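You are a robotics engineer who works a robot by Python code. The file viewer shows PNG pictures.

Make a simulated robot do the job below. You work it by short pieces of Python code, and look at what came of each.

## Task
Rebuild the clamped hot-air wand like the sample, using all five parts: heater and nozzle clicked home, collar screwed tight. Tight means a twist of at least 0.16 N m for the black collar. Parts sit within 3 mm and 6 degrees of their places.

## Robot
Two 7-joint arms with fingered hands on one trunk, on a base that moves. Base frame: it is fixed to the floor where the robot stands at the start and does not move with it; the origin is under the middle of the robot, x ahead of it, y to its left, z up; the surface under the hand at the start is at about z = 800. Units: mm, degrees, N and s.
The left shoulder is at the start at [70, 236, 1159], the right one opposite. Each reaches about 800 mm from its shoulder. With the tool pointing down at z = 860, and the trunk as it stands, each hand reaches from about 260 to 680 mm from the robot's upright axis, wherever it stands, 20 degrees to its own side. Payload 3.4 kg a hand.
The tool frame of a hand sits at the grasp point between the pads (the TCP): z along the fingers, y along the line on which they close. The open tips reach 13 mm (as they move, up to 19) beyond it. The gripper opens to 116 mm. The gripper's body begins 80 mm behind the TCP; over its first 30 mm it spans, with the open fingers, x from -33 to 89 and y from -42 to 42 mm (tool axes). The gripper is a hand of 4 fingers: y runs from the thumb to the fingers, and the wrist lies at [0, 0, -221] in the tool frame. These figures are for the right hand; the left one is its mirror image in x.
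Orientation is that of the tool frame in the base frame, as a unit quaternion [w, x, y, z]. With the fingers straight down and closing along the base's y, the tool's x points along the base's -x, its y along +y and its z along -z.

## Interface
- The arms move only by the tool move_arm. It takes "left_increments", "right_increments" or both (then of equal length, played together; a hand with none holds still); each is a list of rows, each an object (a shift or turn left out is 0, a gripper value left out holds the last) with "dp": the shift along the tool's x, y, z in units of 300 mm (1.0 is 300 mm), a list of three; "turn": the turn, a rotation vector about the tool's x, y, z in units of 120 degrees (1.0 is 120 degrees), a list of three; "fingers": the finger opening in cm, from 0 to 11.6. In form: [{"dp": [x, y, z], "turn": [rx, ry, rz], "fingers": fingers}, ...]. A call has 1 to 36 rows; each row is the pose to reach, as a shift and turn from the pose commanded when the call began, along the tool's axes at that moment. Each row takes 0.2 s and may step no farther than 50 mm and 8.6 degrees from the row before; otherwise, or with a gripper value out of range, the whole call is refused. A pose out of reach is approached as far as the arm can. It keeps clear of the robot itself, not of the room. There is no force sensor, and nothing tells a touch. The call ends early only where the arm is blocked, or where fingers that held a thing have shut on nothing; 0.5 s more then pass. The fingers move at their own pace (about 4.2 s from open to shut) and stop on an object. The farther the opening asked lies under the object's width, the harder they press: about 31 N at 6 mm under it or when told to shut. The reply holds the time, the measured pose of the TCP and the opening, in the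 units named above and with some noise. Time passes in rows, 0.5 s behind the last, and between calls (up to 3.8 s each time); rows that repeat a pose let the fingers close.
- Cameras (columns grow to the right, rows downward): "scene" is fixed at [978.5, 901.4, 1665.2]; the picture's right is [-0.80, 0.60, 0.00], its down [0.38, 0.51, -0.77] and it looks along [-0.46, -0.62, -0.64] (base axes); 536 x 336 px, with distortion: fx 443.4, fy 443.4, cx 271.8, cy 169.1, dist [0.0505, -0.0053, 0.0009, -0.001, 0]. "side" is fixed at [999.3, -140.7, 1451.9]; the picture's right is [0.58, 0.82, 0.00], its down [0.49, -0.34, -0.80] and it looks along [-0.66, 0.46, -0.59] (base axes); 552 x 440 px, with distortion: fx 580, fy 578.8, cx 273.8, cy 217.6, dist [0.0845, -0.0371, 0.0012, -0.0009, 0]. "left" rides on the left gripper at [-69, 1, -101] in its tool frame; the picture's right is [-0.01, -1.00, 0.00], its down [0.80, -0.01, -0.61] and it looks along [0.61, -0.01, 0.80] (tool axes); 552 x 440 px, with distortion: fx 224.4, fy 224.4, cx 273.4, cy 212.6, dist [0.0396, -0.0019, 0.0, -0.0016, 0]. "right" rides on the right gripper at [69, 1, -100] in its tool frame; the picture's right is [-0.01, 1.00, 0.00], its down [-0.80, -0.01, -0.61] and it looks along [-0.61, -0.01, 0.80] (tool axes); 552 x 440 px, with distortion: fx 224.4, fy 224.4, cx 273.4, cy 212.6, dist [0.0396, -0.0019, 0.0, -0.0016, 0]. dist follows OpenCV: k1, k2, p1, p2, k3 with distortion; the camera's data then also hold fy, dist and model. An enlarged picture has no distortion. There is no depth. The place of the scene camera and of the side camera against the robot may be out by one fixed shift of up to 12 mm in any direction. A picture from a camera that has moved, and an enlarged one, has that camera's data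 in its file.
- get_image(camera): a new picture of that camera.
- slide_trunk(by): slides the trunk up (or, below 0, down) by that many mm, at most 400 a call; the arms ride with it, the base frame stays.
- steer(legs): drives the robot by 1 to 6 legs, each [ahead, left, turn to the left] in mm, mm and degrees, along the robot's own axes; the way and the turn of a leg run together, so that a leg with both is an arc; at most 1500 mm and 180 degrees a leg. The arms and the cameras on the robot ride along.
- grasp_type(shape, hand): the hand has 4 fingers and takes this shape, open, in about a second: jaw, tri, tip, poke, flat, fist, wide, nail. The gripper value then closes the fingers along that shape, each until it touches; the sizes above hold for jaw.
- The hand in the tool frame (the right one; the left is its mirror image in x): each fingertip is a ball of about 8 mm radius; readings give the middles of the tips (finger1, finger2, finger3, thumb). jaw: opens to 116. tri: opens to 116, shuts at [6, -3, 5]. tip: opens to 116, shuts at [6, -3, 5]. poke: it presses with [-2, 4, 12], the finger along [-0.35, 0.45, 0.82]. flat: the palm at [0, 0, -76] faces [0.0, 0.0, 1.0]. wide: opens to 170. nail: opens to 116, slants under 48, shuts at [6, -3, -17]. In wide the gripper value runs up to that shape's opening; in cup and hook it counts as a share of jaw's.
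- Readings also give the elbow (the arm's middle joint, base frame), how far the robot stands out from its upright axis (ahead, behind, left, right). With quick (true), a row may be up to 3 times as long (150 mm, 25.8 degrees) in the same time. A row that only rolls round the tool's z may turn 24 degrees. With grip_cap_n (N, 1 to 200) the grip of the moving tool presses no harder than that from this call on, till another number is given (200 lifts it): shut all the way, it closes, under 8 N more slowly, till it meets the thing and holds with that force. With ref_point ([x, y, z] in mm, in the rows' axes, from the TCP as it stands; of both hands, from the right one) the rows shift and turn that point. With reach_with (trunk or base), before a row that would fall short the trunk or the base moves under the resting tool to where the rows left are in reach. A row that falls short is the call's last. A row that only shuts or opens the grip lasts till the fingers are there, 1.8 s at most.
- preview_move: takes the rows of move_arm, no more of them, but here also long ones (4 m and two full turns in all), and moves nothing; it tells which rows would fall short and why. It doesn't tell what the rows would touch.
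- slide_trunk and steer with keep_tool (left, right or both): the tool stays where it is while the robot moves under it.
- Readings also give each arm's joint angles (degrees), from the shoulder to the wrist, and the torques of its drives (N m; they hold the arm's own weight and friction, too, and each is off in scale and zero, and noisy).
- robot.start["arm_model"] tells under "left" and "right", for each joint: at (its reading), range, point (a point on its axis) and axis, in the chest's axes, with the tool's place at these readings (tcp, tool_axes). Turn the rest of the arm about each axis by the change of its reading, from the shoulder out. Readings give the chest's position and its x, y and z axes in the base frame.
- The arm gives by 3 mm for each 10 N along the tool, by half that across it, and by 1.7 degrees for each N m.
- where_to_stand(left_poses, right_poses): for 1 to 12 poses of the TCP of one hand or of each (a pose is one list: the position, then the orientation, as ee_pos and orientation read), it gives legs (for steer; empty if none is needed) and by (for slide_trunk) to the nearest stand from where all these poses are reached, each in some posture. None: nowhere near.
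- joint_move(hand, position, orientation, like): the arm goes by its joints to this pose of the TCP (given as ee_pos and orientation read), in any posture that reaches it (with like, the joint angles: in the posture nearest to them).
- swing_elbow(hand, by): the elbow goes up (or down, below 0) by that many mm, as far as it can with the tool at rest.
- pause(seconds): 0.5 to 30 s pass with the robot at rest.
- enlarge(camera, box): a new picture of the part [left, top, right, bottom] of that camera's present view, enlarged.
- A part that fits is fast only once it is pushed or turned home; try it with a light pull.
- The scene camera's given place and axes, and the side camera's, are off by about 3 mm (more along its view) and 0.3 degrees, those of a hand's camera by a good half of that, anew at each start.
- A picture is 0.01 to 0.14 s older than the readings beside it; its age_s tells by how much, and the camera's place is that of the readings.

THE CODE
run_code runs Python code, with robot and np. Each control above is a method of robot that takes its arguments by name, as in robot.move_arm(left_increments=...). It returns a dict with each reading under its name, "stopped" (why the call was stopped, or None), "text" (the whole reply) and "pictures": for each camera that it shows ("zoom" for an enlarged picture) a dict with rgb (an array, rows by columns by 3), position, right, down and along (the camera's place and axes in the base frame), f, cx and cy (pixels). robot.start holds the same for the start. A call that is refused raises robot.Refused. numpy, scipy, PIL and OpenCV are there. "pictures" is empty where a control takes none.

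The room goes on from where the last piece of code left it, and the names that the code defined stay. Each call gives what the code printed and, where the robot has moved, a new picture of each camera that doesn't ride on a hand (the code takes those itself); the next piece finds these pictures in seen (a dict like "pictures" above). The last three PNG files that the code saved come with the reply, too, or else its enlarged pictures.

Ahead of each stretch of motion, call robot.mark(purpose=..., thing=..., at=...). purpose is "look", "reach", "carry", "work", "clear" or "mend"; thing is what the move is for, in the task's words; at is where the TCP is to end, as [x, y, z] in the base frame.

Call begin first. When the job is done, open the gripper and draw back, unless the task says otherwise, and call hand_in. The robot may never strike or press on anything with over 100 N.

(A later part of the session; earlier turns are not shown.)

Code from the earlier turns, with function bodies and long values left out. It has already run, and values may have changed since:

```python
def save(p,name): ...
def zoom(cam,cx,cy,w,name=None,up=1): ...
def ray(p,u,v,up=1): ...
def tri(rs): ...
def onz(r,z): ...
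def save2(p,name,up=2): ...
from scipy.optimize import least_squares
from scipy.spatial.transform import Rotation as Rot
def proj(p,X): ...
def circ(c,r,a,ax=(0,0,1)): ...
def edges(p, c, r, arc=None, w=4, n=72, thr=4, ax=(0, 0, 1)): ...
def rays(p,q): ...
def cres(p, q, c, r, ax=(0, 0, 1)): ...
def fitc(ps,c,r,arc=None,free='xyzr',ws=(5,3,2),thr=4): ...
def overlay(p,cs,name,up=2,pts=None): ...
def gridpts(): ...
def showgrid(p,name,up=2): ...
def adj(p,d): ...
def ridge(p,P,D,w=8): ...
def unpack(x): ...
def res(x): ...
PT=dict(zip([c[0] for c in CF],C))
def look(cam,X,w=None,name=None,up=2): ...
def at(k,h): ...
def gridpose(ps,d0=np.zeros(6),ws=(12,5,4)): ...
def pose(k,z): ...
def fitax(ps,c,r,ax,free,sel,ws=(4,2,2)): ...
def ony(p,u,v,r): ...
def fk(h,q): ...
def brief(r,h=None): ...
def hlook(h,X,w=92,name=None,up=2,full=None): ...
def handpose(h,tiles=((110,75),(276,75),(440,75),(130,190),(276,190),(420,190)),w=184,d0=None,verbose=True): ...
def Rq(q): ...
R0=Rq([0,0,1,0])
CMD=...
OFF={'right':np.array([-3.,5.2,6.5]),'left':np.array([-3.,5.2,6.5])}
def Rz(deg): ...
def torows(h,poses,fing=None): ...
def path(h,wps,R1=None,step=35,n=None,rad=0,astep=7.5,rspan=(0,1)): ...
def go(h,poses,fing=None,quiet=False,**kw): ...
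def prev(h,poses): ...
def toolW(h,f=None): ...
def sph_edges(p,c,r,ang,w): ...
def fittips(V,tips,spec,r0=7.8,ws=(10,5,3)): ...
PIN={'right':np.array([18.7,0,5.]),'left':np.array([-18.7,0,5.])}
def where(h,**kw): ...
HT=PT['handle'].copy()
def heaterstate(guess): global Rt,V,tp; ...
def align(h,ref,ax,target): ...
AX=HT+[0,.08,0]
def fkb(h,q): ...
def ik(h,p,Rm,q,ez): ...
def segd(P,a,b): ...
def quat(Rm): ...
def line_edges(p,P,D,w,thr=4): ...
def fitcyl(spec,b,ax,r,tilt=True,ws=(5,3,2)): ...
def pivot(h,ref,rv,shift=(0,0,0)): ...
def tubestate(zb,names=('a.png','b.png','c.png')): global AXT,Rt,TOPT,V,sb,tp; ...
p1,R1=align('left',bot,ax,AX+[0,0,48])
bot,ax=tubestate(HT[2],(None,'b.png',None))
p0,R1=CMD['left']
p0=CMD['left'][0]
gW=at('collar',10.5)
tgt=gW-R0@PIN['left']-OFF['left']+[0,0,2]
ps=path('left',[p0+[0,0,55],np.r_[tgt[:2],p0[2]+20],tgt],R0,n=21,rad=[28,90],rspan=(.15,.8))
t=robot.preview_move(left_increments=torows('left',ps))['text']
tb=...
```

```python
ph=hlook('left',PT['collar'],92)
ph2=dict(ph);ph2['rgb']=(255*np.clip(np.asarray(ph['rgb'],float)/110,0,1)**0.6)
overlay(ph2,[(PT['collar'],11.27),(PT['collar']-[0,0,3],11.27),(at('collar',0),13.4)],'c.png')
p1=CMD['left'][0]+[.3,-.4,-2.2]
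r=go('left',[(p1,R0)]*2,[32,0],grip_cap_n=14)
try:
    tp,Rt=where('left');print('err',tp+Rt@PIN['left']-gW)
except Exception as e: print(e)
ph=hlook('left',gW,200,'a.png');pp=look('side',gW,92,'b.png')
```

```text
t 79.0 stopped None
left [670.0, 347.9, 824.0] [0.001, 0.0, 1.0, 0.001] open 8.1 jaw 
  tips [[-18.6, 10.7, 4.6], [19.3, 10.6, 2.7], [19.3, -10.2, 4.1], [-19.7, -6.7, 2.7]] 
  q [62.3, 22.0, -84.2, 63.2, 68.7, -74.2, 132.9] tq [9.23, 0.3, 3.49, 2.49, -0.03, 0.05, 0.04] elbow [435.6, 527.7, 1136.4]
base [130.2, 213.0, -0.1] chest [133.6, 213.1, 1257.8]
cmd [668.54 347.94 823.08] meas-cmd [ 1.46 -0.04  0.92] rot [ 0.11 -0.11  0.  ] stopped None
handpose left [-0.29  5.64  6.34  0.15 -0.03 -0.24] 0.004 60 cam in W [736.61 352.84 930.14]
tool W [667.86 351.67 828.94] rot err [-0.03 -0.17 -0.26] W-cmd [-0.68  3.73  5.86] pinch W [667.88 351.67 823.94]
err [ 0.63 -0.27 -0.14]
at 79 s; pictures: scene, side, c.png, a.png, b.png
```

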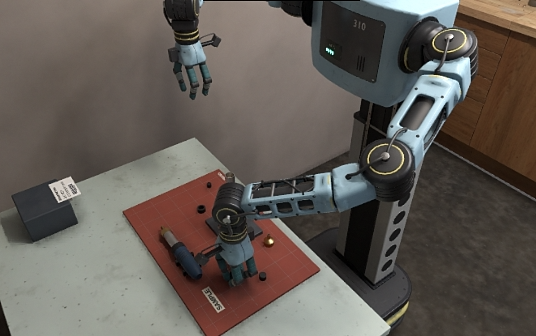

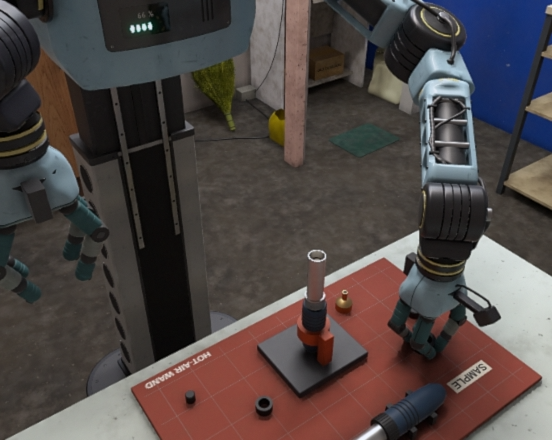

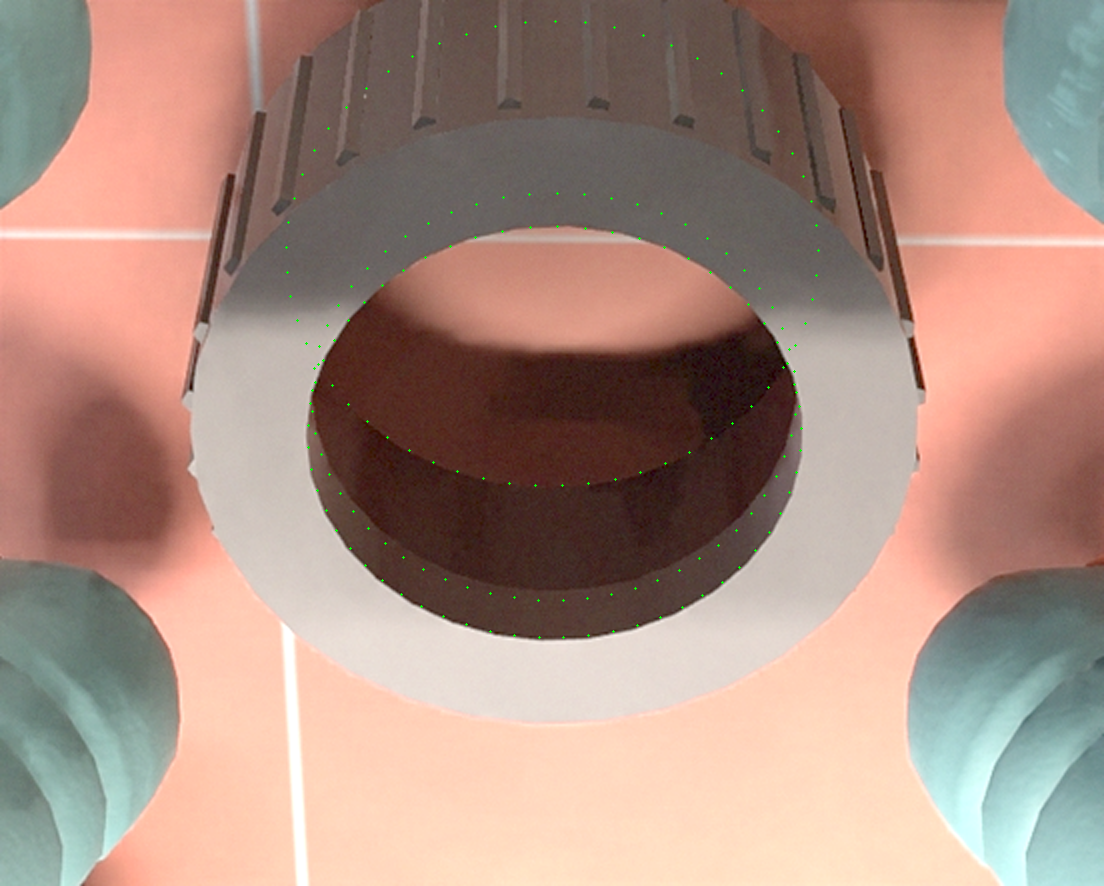

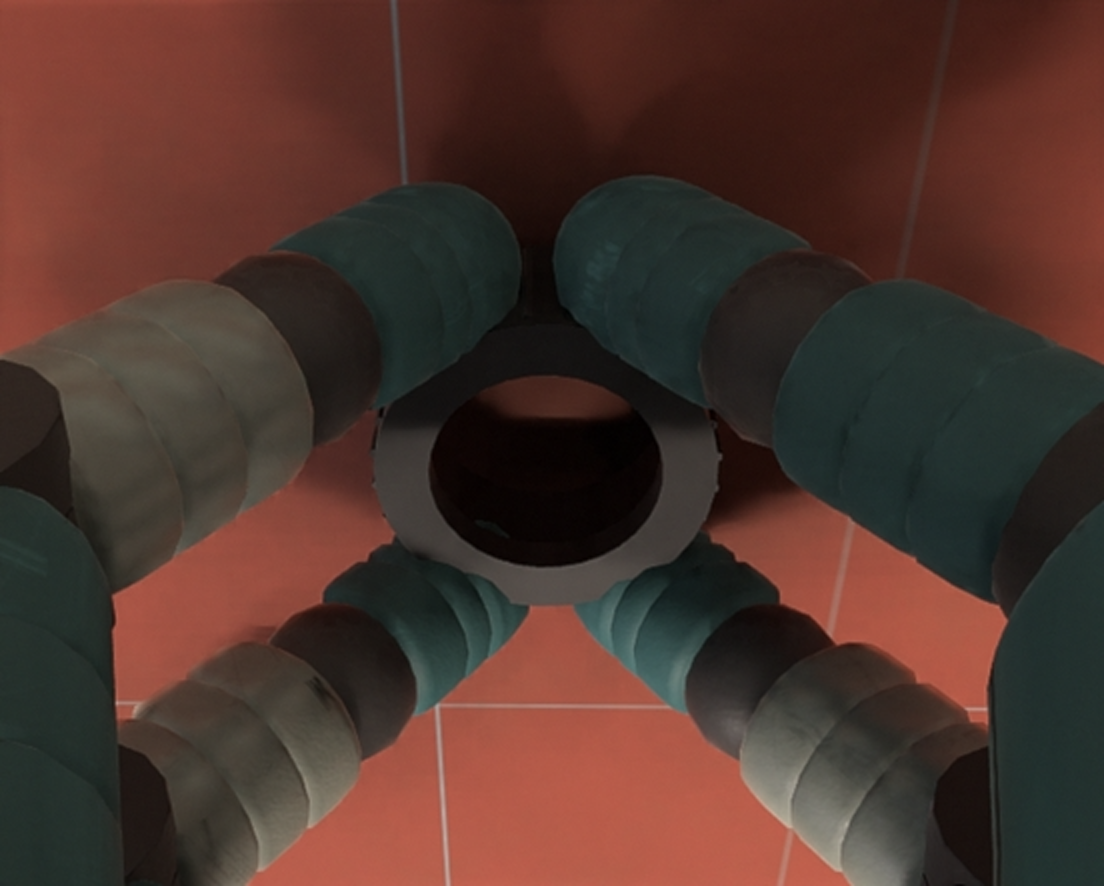

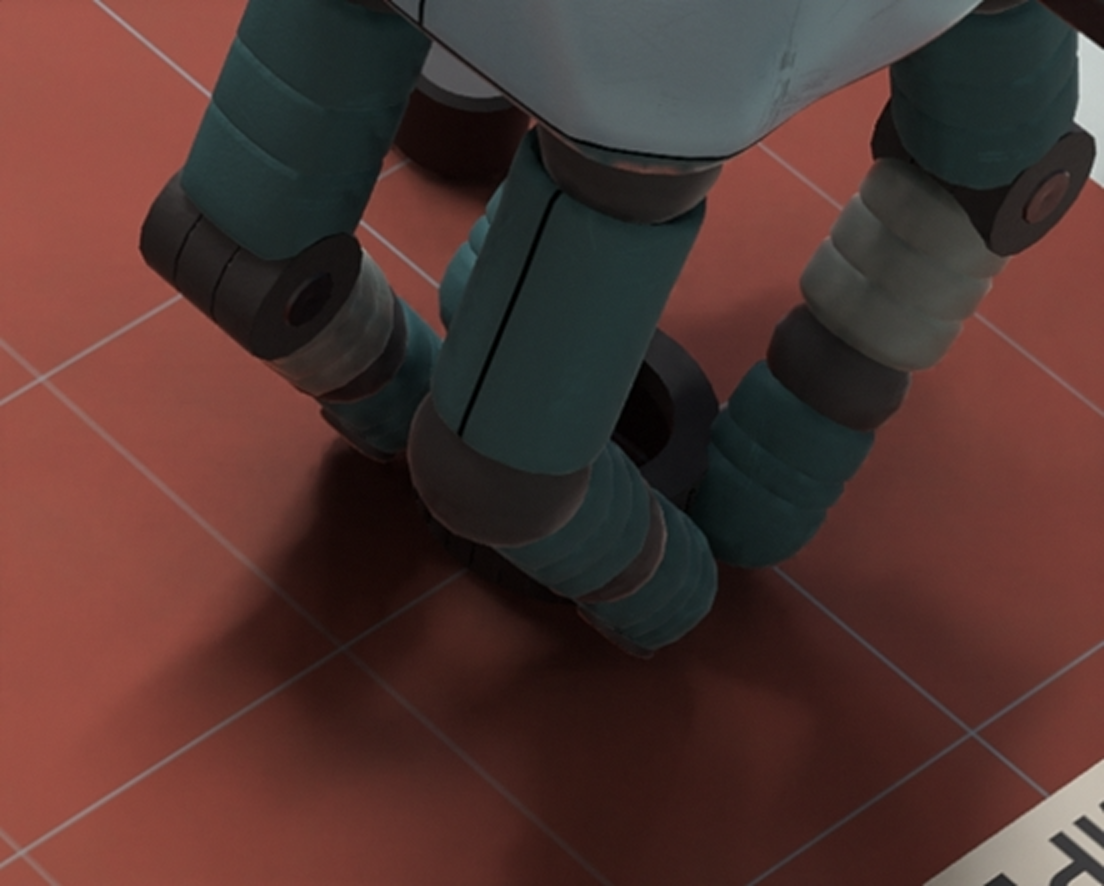

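```python
TT=tb.copy()
ct=fitc([ph],PT['collar']+[0,0,.3],11.27,ws=(6,3,2),free='xyz');print(ct)
CT=Rt.T@(ct[0][:3]-tp);print('collar top in tool',CT)
R1=Rot.from_euler('x',5,degrees=True).as_matrix()@R0
OFF['left']=np.array([-1.1,3.6,6.1])
tgt=TT+[0,-1,17]-R1@(CT+[0,0,4])-OFF['left'];p0=CMD['left'][0]
ps=path('left',[np.r_[p0[:2],tgt[2]+24],tgt+[0,0,24],tgt],R1,n=20,rad=[110,30],rspan=(.2,.9))
t=robot.preview_move(left_increments=torows('left',ps))['text'];print(t)
if t.startswith('every') and np.linalg.norm(CT)<3.5:
    robot.mark(purpose='carry',thing='black collar',at=(tgt-[0,0,78]).tolist())
    r=go('left',ps)
    tp,Rt=where('left');c=tp+Rt@CT
    V={'hand':hlook('left',c,130,'a.png'),'side':look('side',c-[0,0,15],92,'b.png'),'scene':look('scene',c-[0,0,15],90,'c.png')}
```

```text
(array([667.64, 352.47, 830.86,  11.27]), 0.11, [70])
collar top in tool [ 0.22  0.8  -1.93]
every row is in reach
left fingertips at the last pose, as now bent (base frame): [[609.0, 222.0, 1003.0], [571.0, 221.0, 1004.0], [571.0, 201.0, 1002.0], [610.0, 204.0, 1003.0]]
t 83.4 stopped None
left [590.0, 210.9, 1005.4] [-0.001, 0.0, 0.999, 0.044] open 8.1 jaw 
  tips [[-18.9, 11.0, 3.4], [19.3, 10.6, 2.7], [19.2, -8.9, 3.9], [-19.7, -6.7, 2.7]] 
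  q [78.5, 10.7, -81.7, 84.5, 76.6, -99.6, 162.4] tq [8.48, -0.61, 4.03, 1.86, -0.11, 0.03, 0.06] elbow [471.9, 474.4, 1204.8]
base [130.2, 213.0, -0.1] chest [133.2, 211.8, 1260.0]
cmd [ 589.99  210.58 1006.5 ] meas-cmd [ 0.01  0.32 -1.1 ] rot [0.04 0.11 0.  ] stopped None
handpose left [-2.22  4.99  6.49  0.03 -0.06 -0.23] 0.019 1158 cam in W [ 657.88  206.49 1112.79]
tool W [ 588.7   214.11 1012.16] rot err [-0.03  0.1  -0.24] W-cmd [-1.29  3.53  5.67] pinch W [ 588.69  214.54 1007.18]
at 83 s; pictures: scene, side, a.png, b.png, c.png
```

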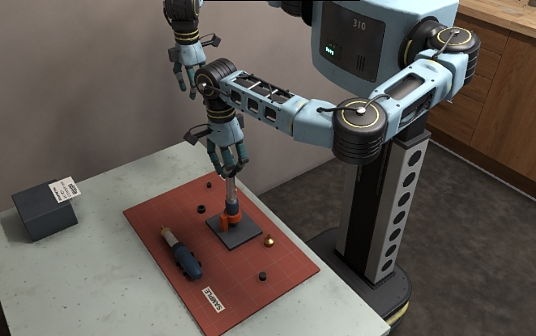

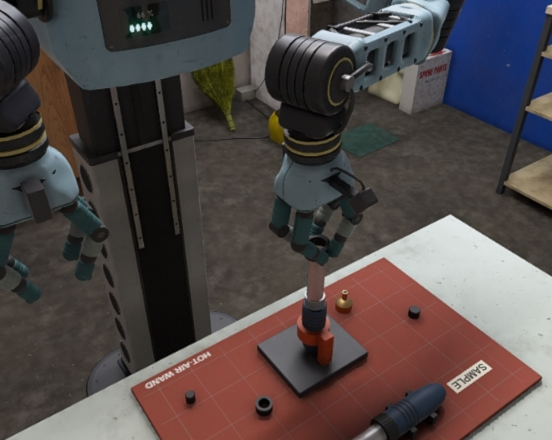

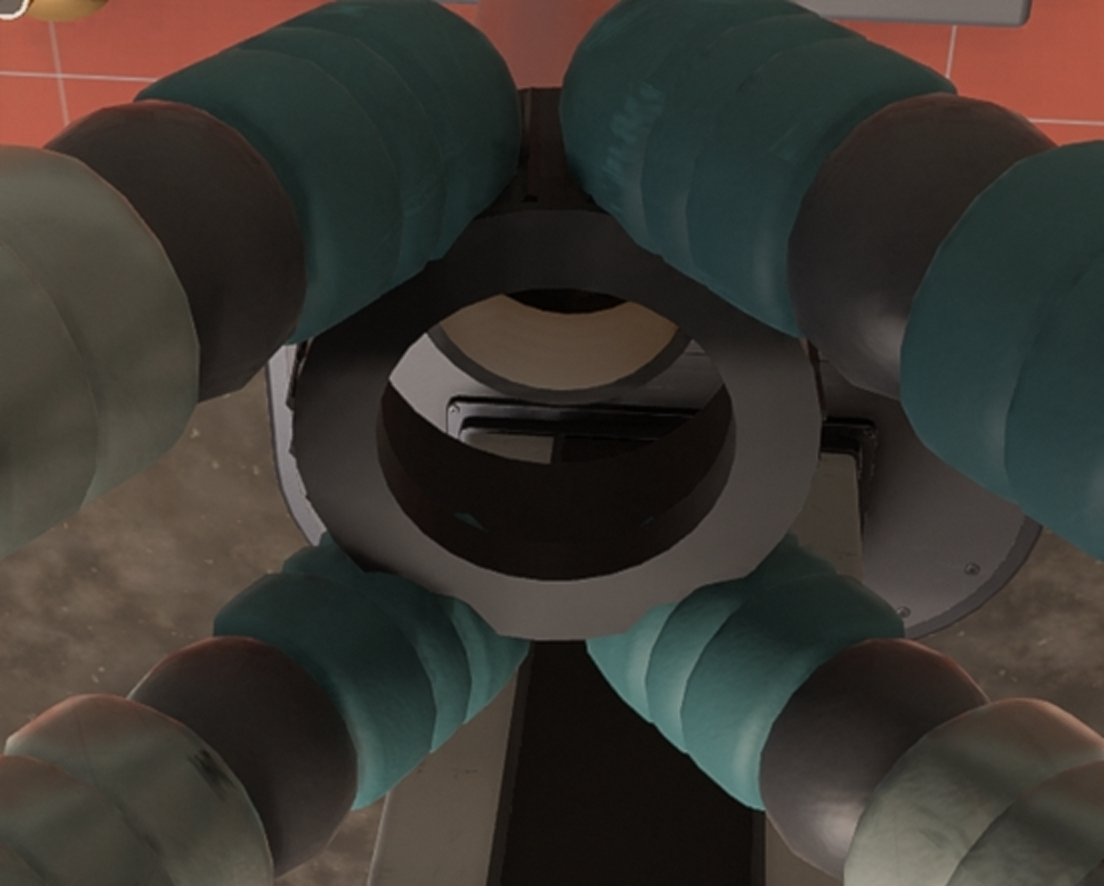

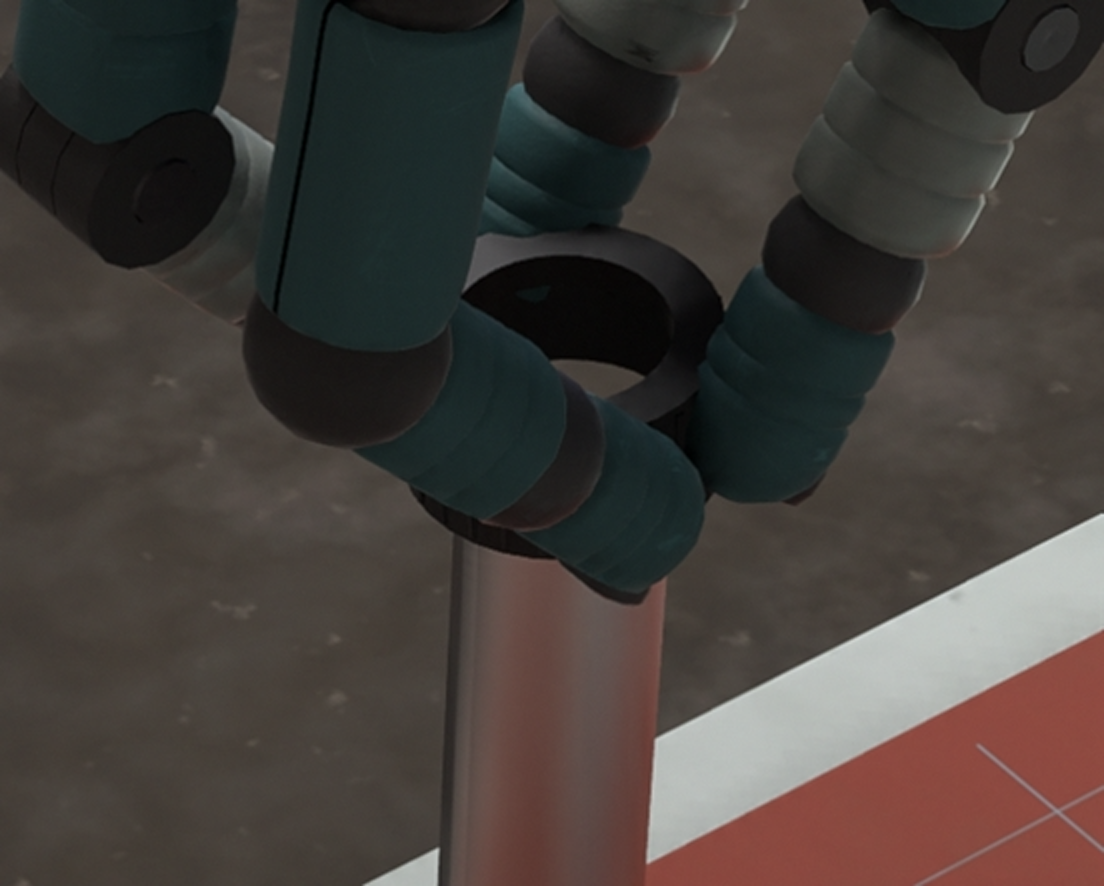

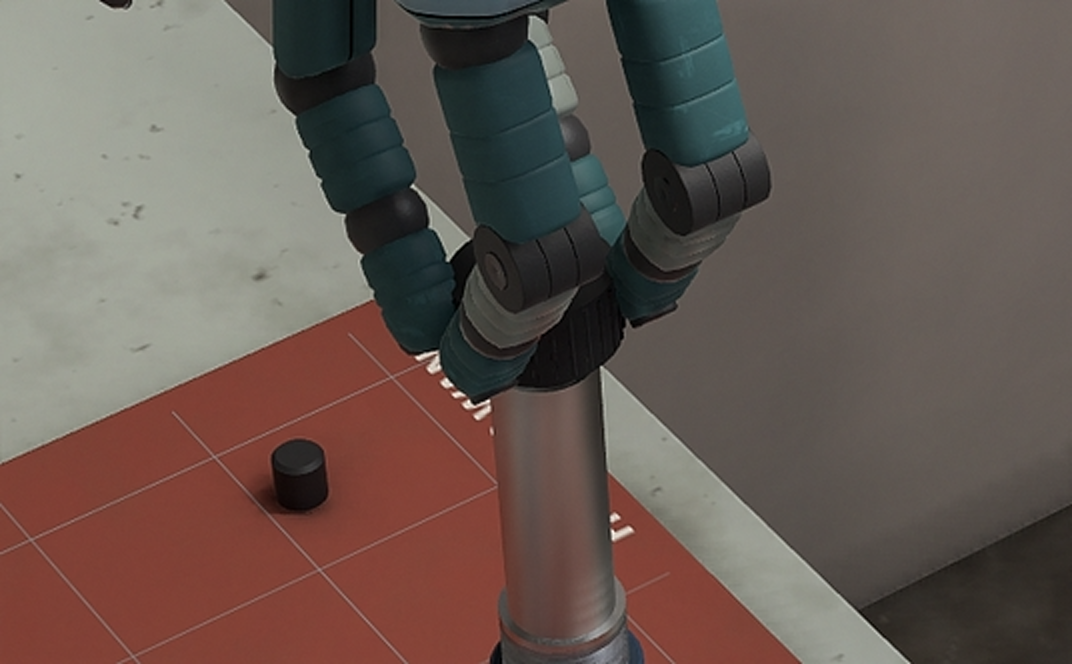

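```python
def fitbody(feats,c,ax,ws=(6,4,2.5,2),tiltw=0.05):
    x=np.r_[c,ax[:2]/ax[2]*57.3];x0=x.copy()
    def geo(x):
        a=np.r_[x[3:5]/57.3,1];return x[:3],a/np.linalg.norm(a)
    for w in ws:
        c,a=geo(x);E=[(p,h,r,edges(p,c+h*a,r,arc,w,n=72 if arc is None else max(8,int((arc[1]-arc[0])/5)),ax=a)) for p,h,r,arc in feats]
        def f(x):
            c,a=geo(x);return np.r_[np.concatenate([cres(p,e,c+h*a,r,a) for p,h,r,e in E if len(e)]),(x-x0)[3:]*tiltw]
        s=least_squares(f,x,loss='cauchy',f_scale=max(.5,w/4));x=s.x
    c,a=geo(x)
    return c,a,[(len(e),round(float(np.median(abs(cres(p,e,c+h*a,r,a)))),2) if len(e) else None) for p,h,r,e in E]
CAX=np.array([0,0,-1.])
def collarstate(names=('a.png','b.png',None),fresh=True):
    global V,tp,Rt,CT,CAX,tb
    if fresh: tp,Rt=where('left')
    c=tp+Rt@CT;a=Rt@CAX
    V={'hand':hlook('left',c,130),'side':look('side',c-[0,0,15],92),'scene':look('scene',c-[0,0,15],90)}
    fe=[(V['hand'],0,11.27,None),(V['hand'],0,16.6,(85,125)),(V['hand'],0,16.6,(235,275)),(V['hand'],0,16.6,(168,192)),(V['hand'],-4,11.27,(120,240)),(V['side'],0,11.27,(60,230)),(V['side'],0,16.6,(100,150)),(V['side'],-16,16.6,(-60,-10)),(V['scene'],-16,16.6,(0,70))]
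    if c[2]-TT[2]>18: fe+=[(V['hand'],-16,13.4,(130,230)),(V['side'],-16,13.4,(145,180))]
    c,a,e=fitbody(fe,c,a);CT=Rt.T@(c-tp);CAX=Rt.T@a
    tb,ta,rr,e2=fitcyl([(V['side'],-45,-22),(V['scene'],-58,-25)],TT,np.array([0,0,1.]),11)
    print('collar in tool',CT,e,'\n tilt',np.degrees(a[:2]),'lip-tube',c-4*a-tb,'tube top-HT',tb-HT,np.degrees(ta[:2]))
    for k,nm in zip(V,names):
        if nm: overlay(V[k],[(c,11.27,a),(c,16.6,a),(c-16*a,16.6,a),(tb,11,ta)],nm)
    return c,a
c,a=collarstate(fresh=False)
```

```text
collar in tool [-0.08  0.5  -2.16] [(70, 0.25), (7, 0.2), (8, 0.22), (7, 0.13), (8, 0.33), (30, 0.11), (10, 0.37), (10, 0.1), (9, 0.18), (15, 0.16), (8, 0.07)] 
 tilt [-0.61 -4.54] lip-tube [ 0.28 -1.54 16.77] tube top-HT [-0.35 -0.34 68.  ] [-0.04  0.15]
at 83 s; pictures: a.png, b.png
```

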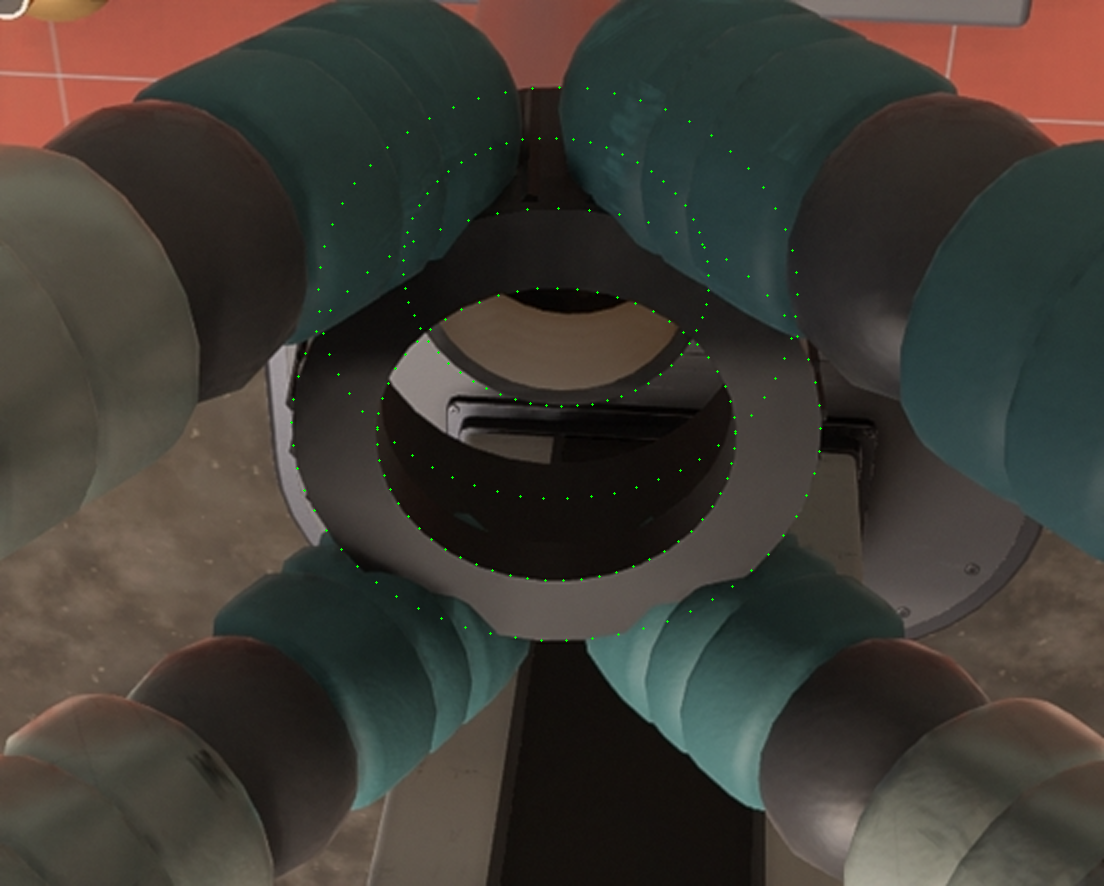

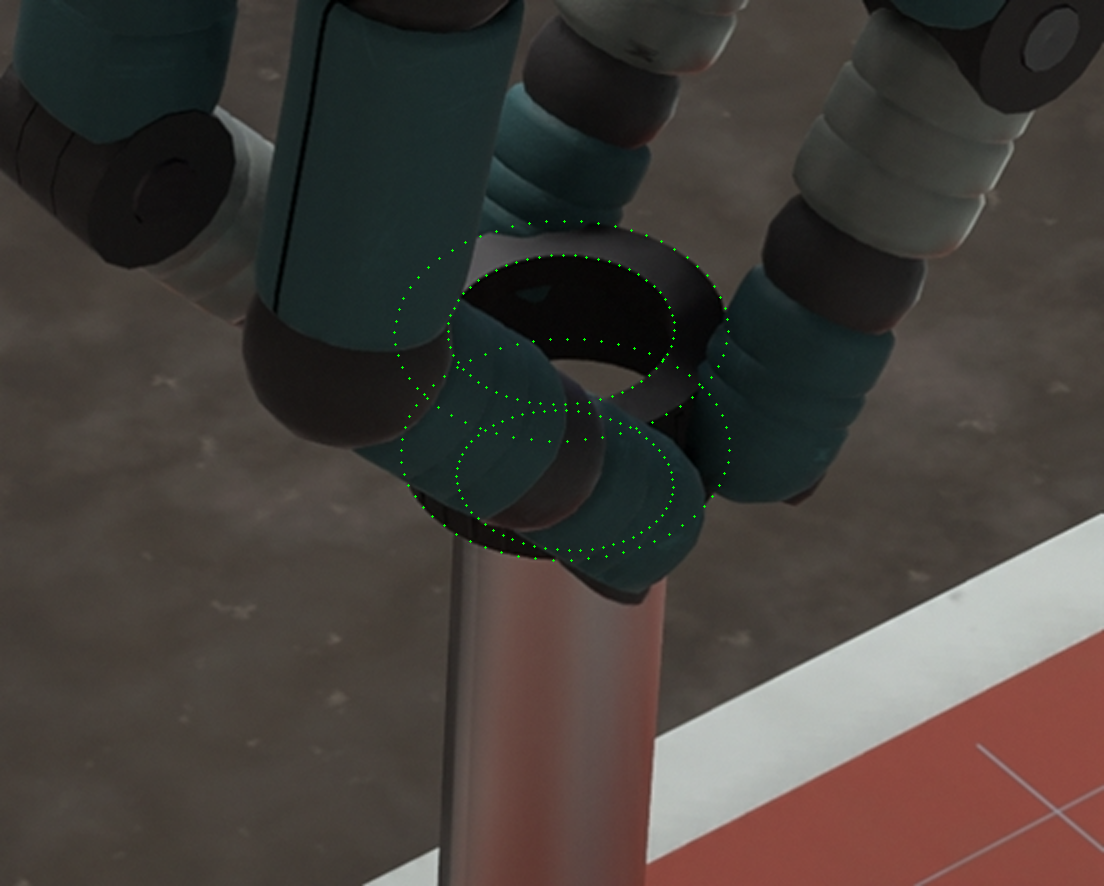

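```python
p0,R1=CMD['left']
r=go('left',path('left',[p0+[-.2,.45,-16.8]],R1,n=5),quiet=True)
c,a=collarstate()
```

```text
cmd [589.79 211.03 989.7 ] meas-cmd [ 0.61 -1.33  0.  ] rot [0.04 0.11 0.  ] stopped None
handpose left [-1.56  5.38  5.72  0.17 -0.02 -0.23] 0.018 1133 cam in W [ 657.84  206.78 1095.82]
tool W [588.65 214.34 995.19] rot err [-0.08  0.1  -0.26] W-cmd [-1.14  3.31  5.49] pinch W [588.65 214.77 990.21]
collar in tool [-0.15  0.49 -2.22] [(68, 0.17), (7, 0.2), (8, 0.24), (7, 0.3), (12, 0.21), (34, 0.14), (10, 0.33), (10, 0.22), (14, 0.13)] 
 tilt [-0.43 -4.58] lip-tube [ 0.33 -1.31 -0.15] tube top-HT [-0.4  -0.35 68.  ] [-0.11  0.12]
at 85 s; pictures: scene, side, a.png, b.png
```

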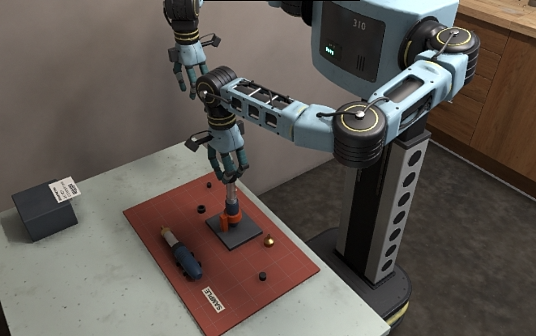

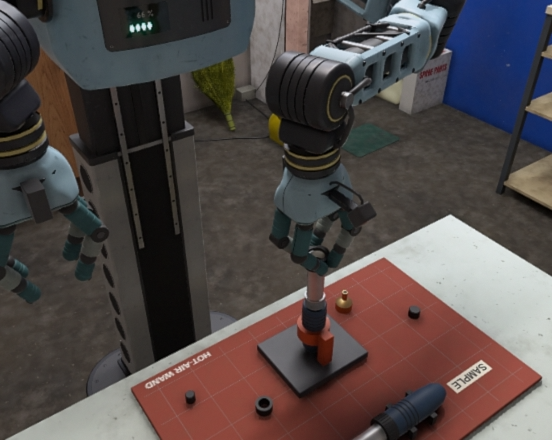

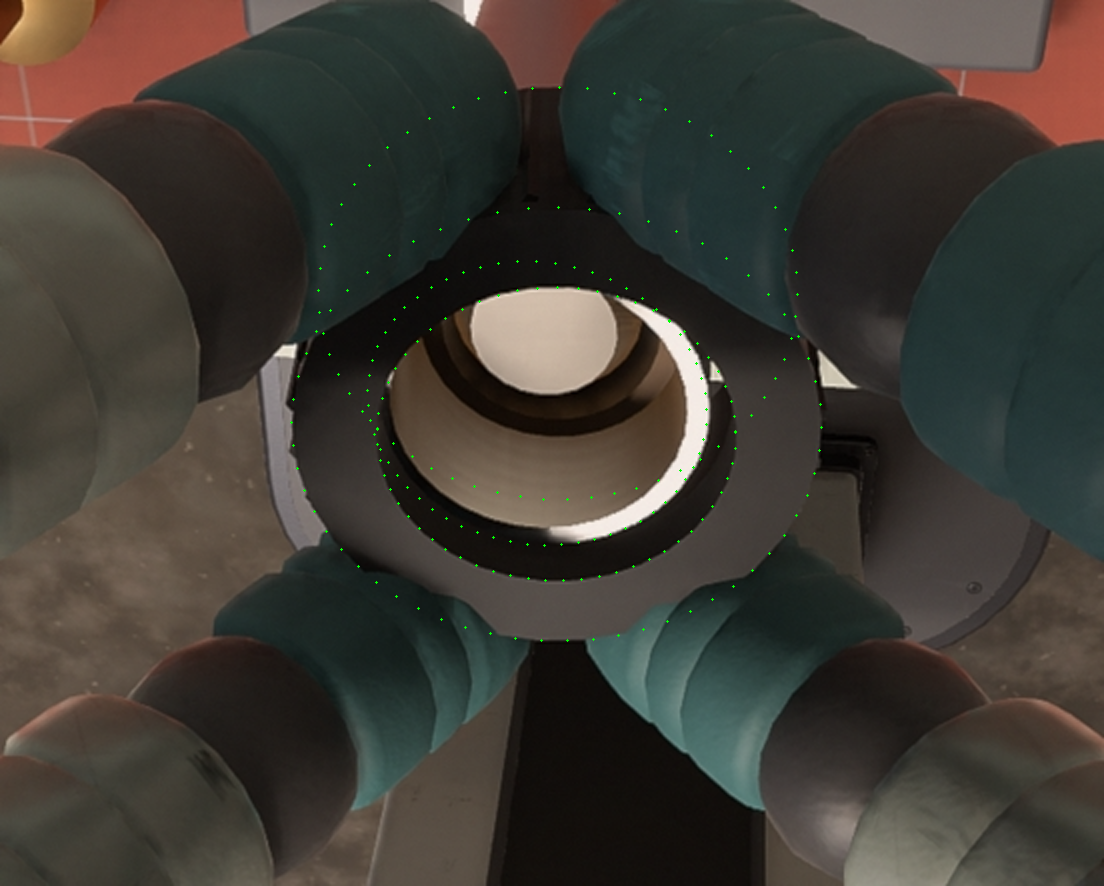

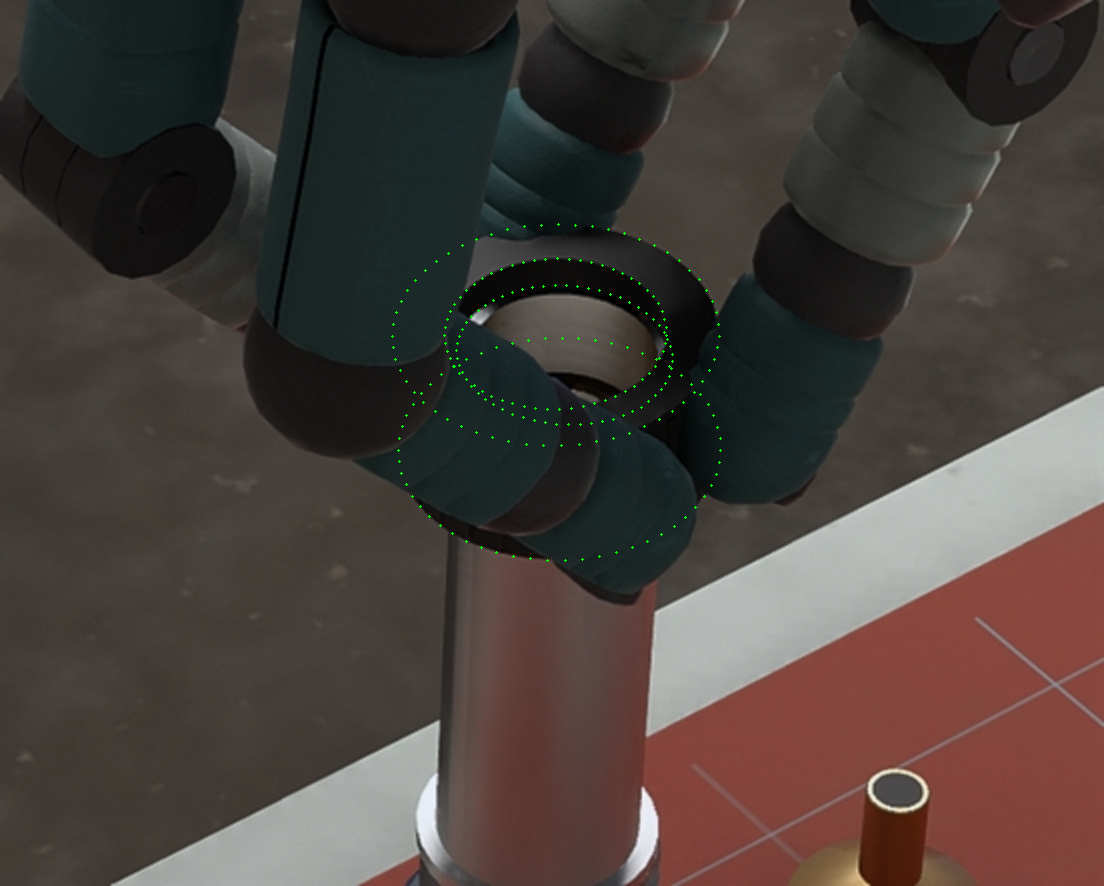

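```python
lip=c-4*a
ps=[pivot('left',lip,[an,0,0],s) for an,s in [(0,[-.35,.7,0]),(0,[-.4,1.5,0]),(0,[-.4,2.3,-.1]),(0,[-.4,2.5,-.6]),(-.7,[-.3,2.3,-1.4]),(-1.6,[-.2,2,-2.3]),(-2.6,[-.1,1.8,-3.2])]]
r=go('left',ps,quiet=True)
c,a=collarstate()
```

```text
cmd [589.69 212.91 986.53] meas-cmd [ 0.21 -1.61 -0.43] rot [ 0.24 -0.11 -0.  ] stopped None
handpose left [-1.39  4.23  7.34  0.37  0.01 -0.28] 0.018 1037 cam in W [ 657.41  212.63 1093.64]
tool W [588.52 216.48 992.6 ] rot err [ 0.41 -0.08 -0.28] W-cmd [-1.17  3.57  6.07] pinch W [588.53 216.73 987.61]
collar in tool [-0.13  0.52 -2.22] [(64, 0.13), (6, 0.34), (7, 0.18), (7, 0.41), (5, 0.72), (29, 0.11), (10, 0.23), (10, 0.23), (14, 0.1)] 
 tilt [-0.56 -2.41] lip-tube [ 0.2   0.3  -2.76] tube top-HT [-0.42  0.13 68.  ] [-0.12  0.48]
at 86 s; pictures: scene, side, a.png, b.png
```

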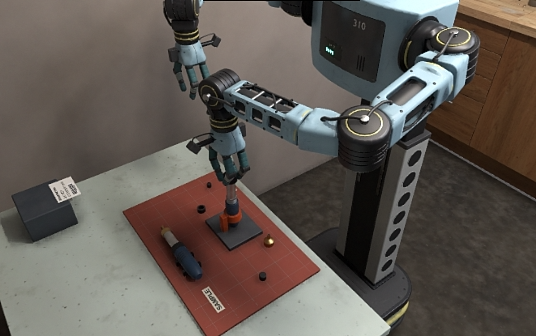

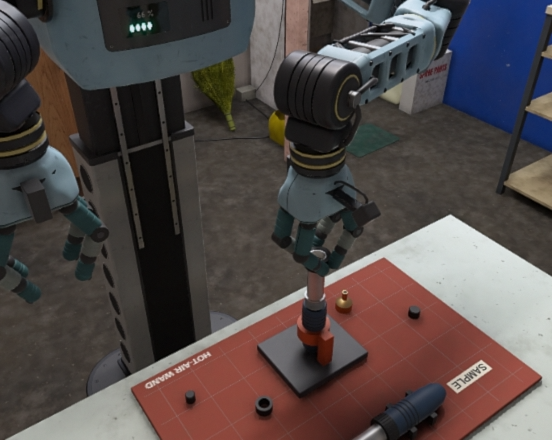

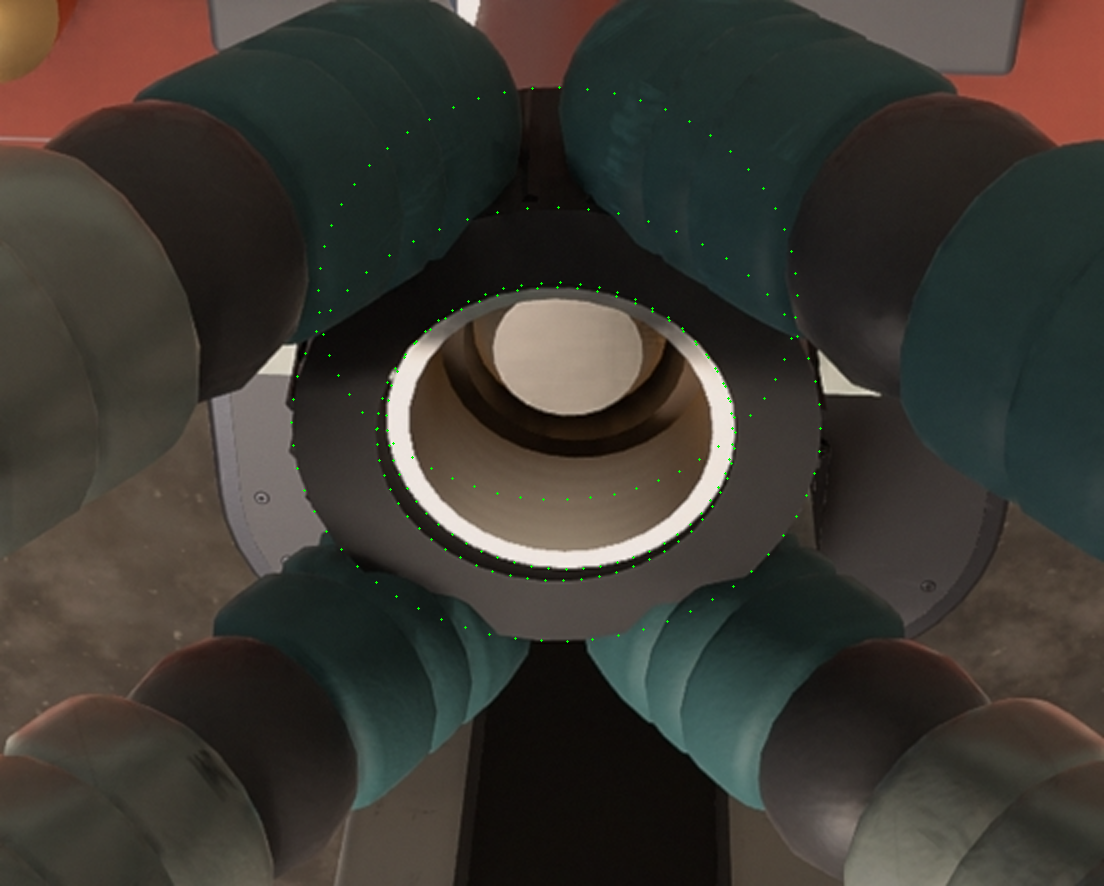

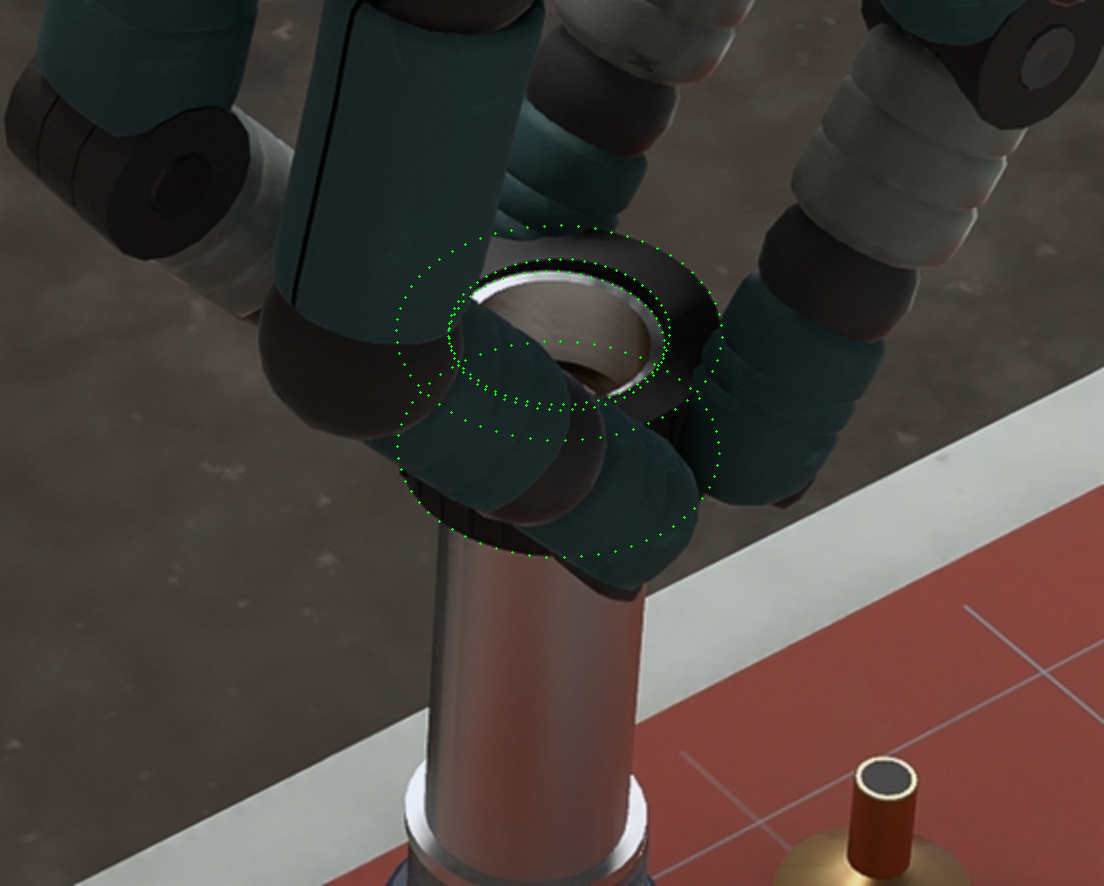

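```python
OFF['left']=np.array([-1.2,3.45,5.8])
pa=AX+[0,0,58]-R0@(CT-4*CAX)-OFF['left'];pb=AX+[0,0,15.5-6]-R0@(CT-10*CAX)-OFF['left']
ps=path('left',[pa],R0,n=2)+[(pa+(pb-pa)*u,R0) for u in (.12,.3,.5,.68,.83,.94,1)]
r=go('left',ps)
def collarstate(names=('a.png','b.png',None),fresh=True):
    global V,tp,Rt,CT,CAX,tb
    if fresh: tp,Rt=where('left')
    c=tp+Rt@CT;a=Rt@CAX
    V={'hand':hlook('left',c,130),'side':look('side',c+[0,0,10],92),'scene':look('scene',c+[0,0,10],90)}
    fe=[(V['hand'],0,11.27,(-80,80)),(V['hand'],0,16.6,(85,125)),(V['hand'],0,16.6,(235,275)),(V['hand'],0,16.6,(-8,8)),(V['side'],0,16.6,(40,120)),(V['side'],-16,16.6,(-60,-10)),(V['scene'],-16,16.6,(0,70))]
    c,a,e=fitbody(fe,c,a,tiltw=1);CT=Rt.T@(c-tp);CAX=Rt.T@a
    print('collar in tool',CT,e,'\n tilt',np.degrees(a[:2]),'top-HT',c-HT,'bottom-HT',c-16*a-HT)
    for k,nm in zip(V,names):
        if nm: overlay(V[k],[(c,11.27,a),(c,16.6,a),(c-16*a,16.6,a),(HT+[0,0,68],11),(HT,13)],nm)
    return c,a
c,a=collarstate(('a.png','b.png','c.png'))
```

```text
t 88.5 stopped None
left [589.3, 211.7, 935.7] [-0.002, 0.0, 1.0, 0.002] open 8.1 jaw 
  tips [[-18.9, 11.0, 3.4], [19.3, 10.6, 2.7], [19.2, -8.9, 3.9], [-19.7, -6.7, 2.7]] 
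  q [70.5, 14.1, -83.7, 85.1, 70.9, -89.8, 160.0] tq [8.48, -0.84, 3.93, 2.52, -0.09, 0.08, 0.05] elbow [458.4, 491.6, 1169.9]
base [130.2, 213.0, -0.1] chest [133.1, 211.9, 1260.0]
cmd [589.89 212.81 937.09] meas-cmd [-0.59 -1.11 -1.39] rot [0.23 0.23 0.  ] stopped None
handpose left [-1.41  4.18  6.61  0.03  0.06 -0.26] 0.017 767 cam in W [ 657.19  217.08 1043.81]
tool W [588.02 216.23 942.89] rot err [ 0.12  0.07 -0.3 ] W-cmd [-1.87  3.42  5.81] pinch W [588.01 216.24 937.89]
collar in tool [-0.05  0.49 -2.16] [(13, 0.38), (6, 0.16), (8, 0.28), (0, None), (5, 0.52), (10, 0.07), (14, 0.23)] 
 tilt [-0.62  0.18] top-HT [-0.83  0.09 19.44] bottom-HT [-0.66  0.04  3.45]
at 88 s; pictures: scene, side, a.png, b.png, c.png
```

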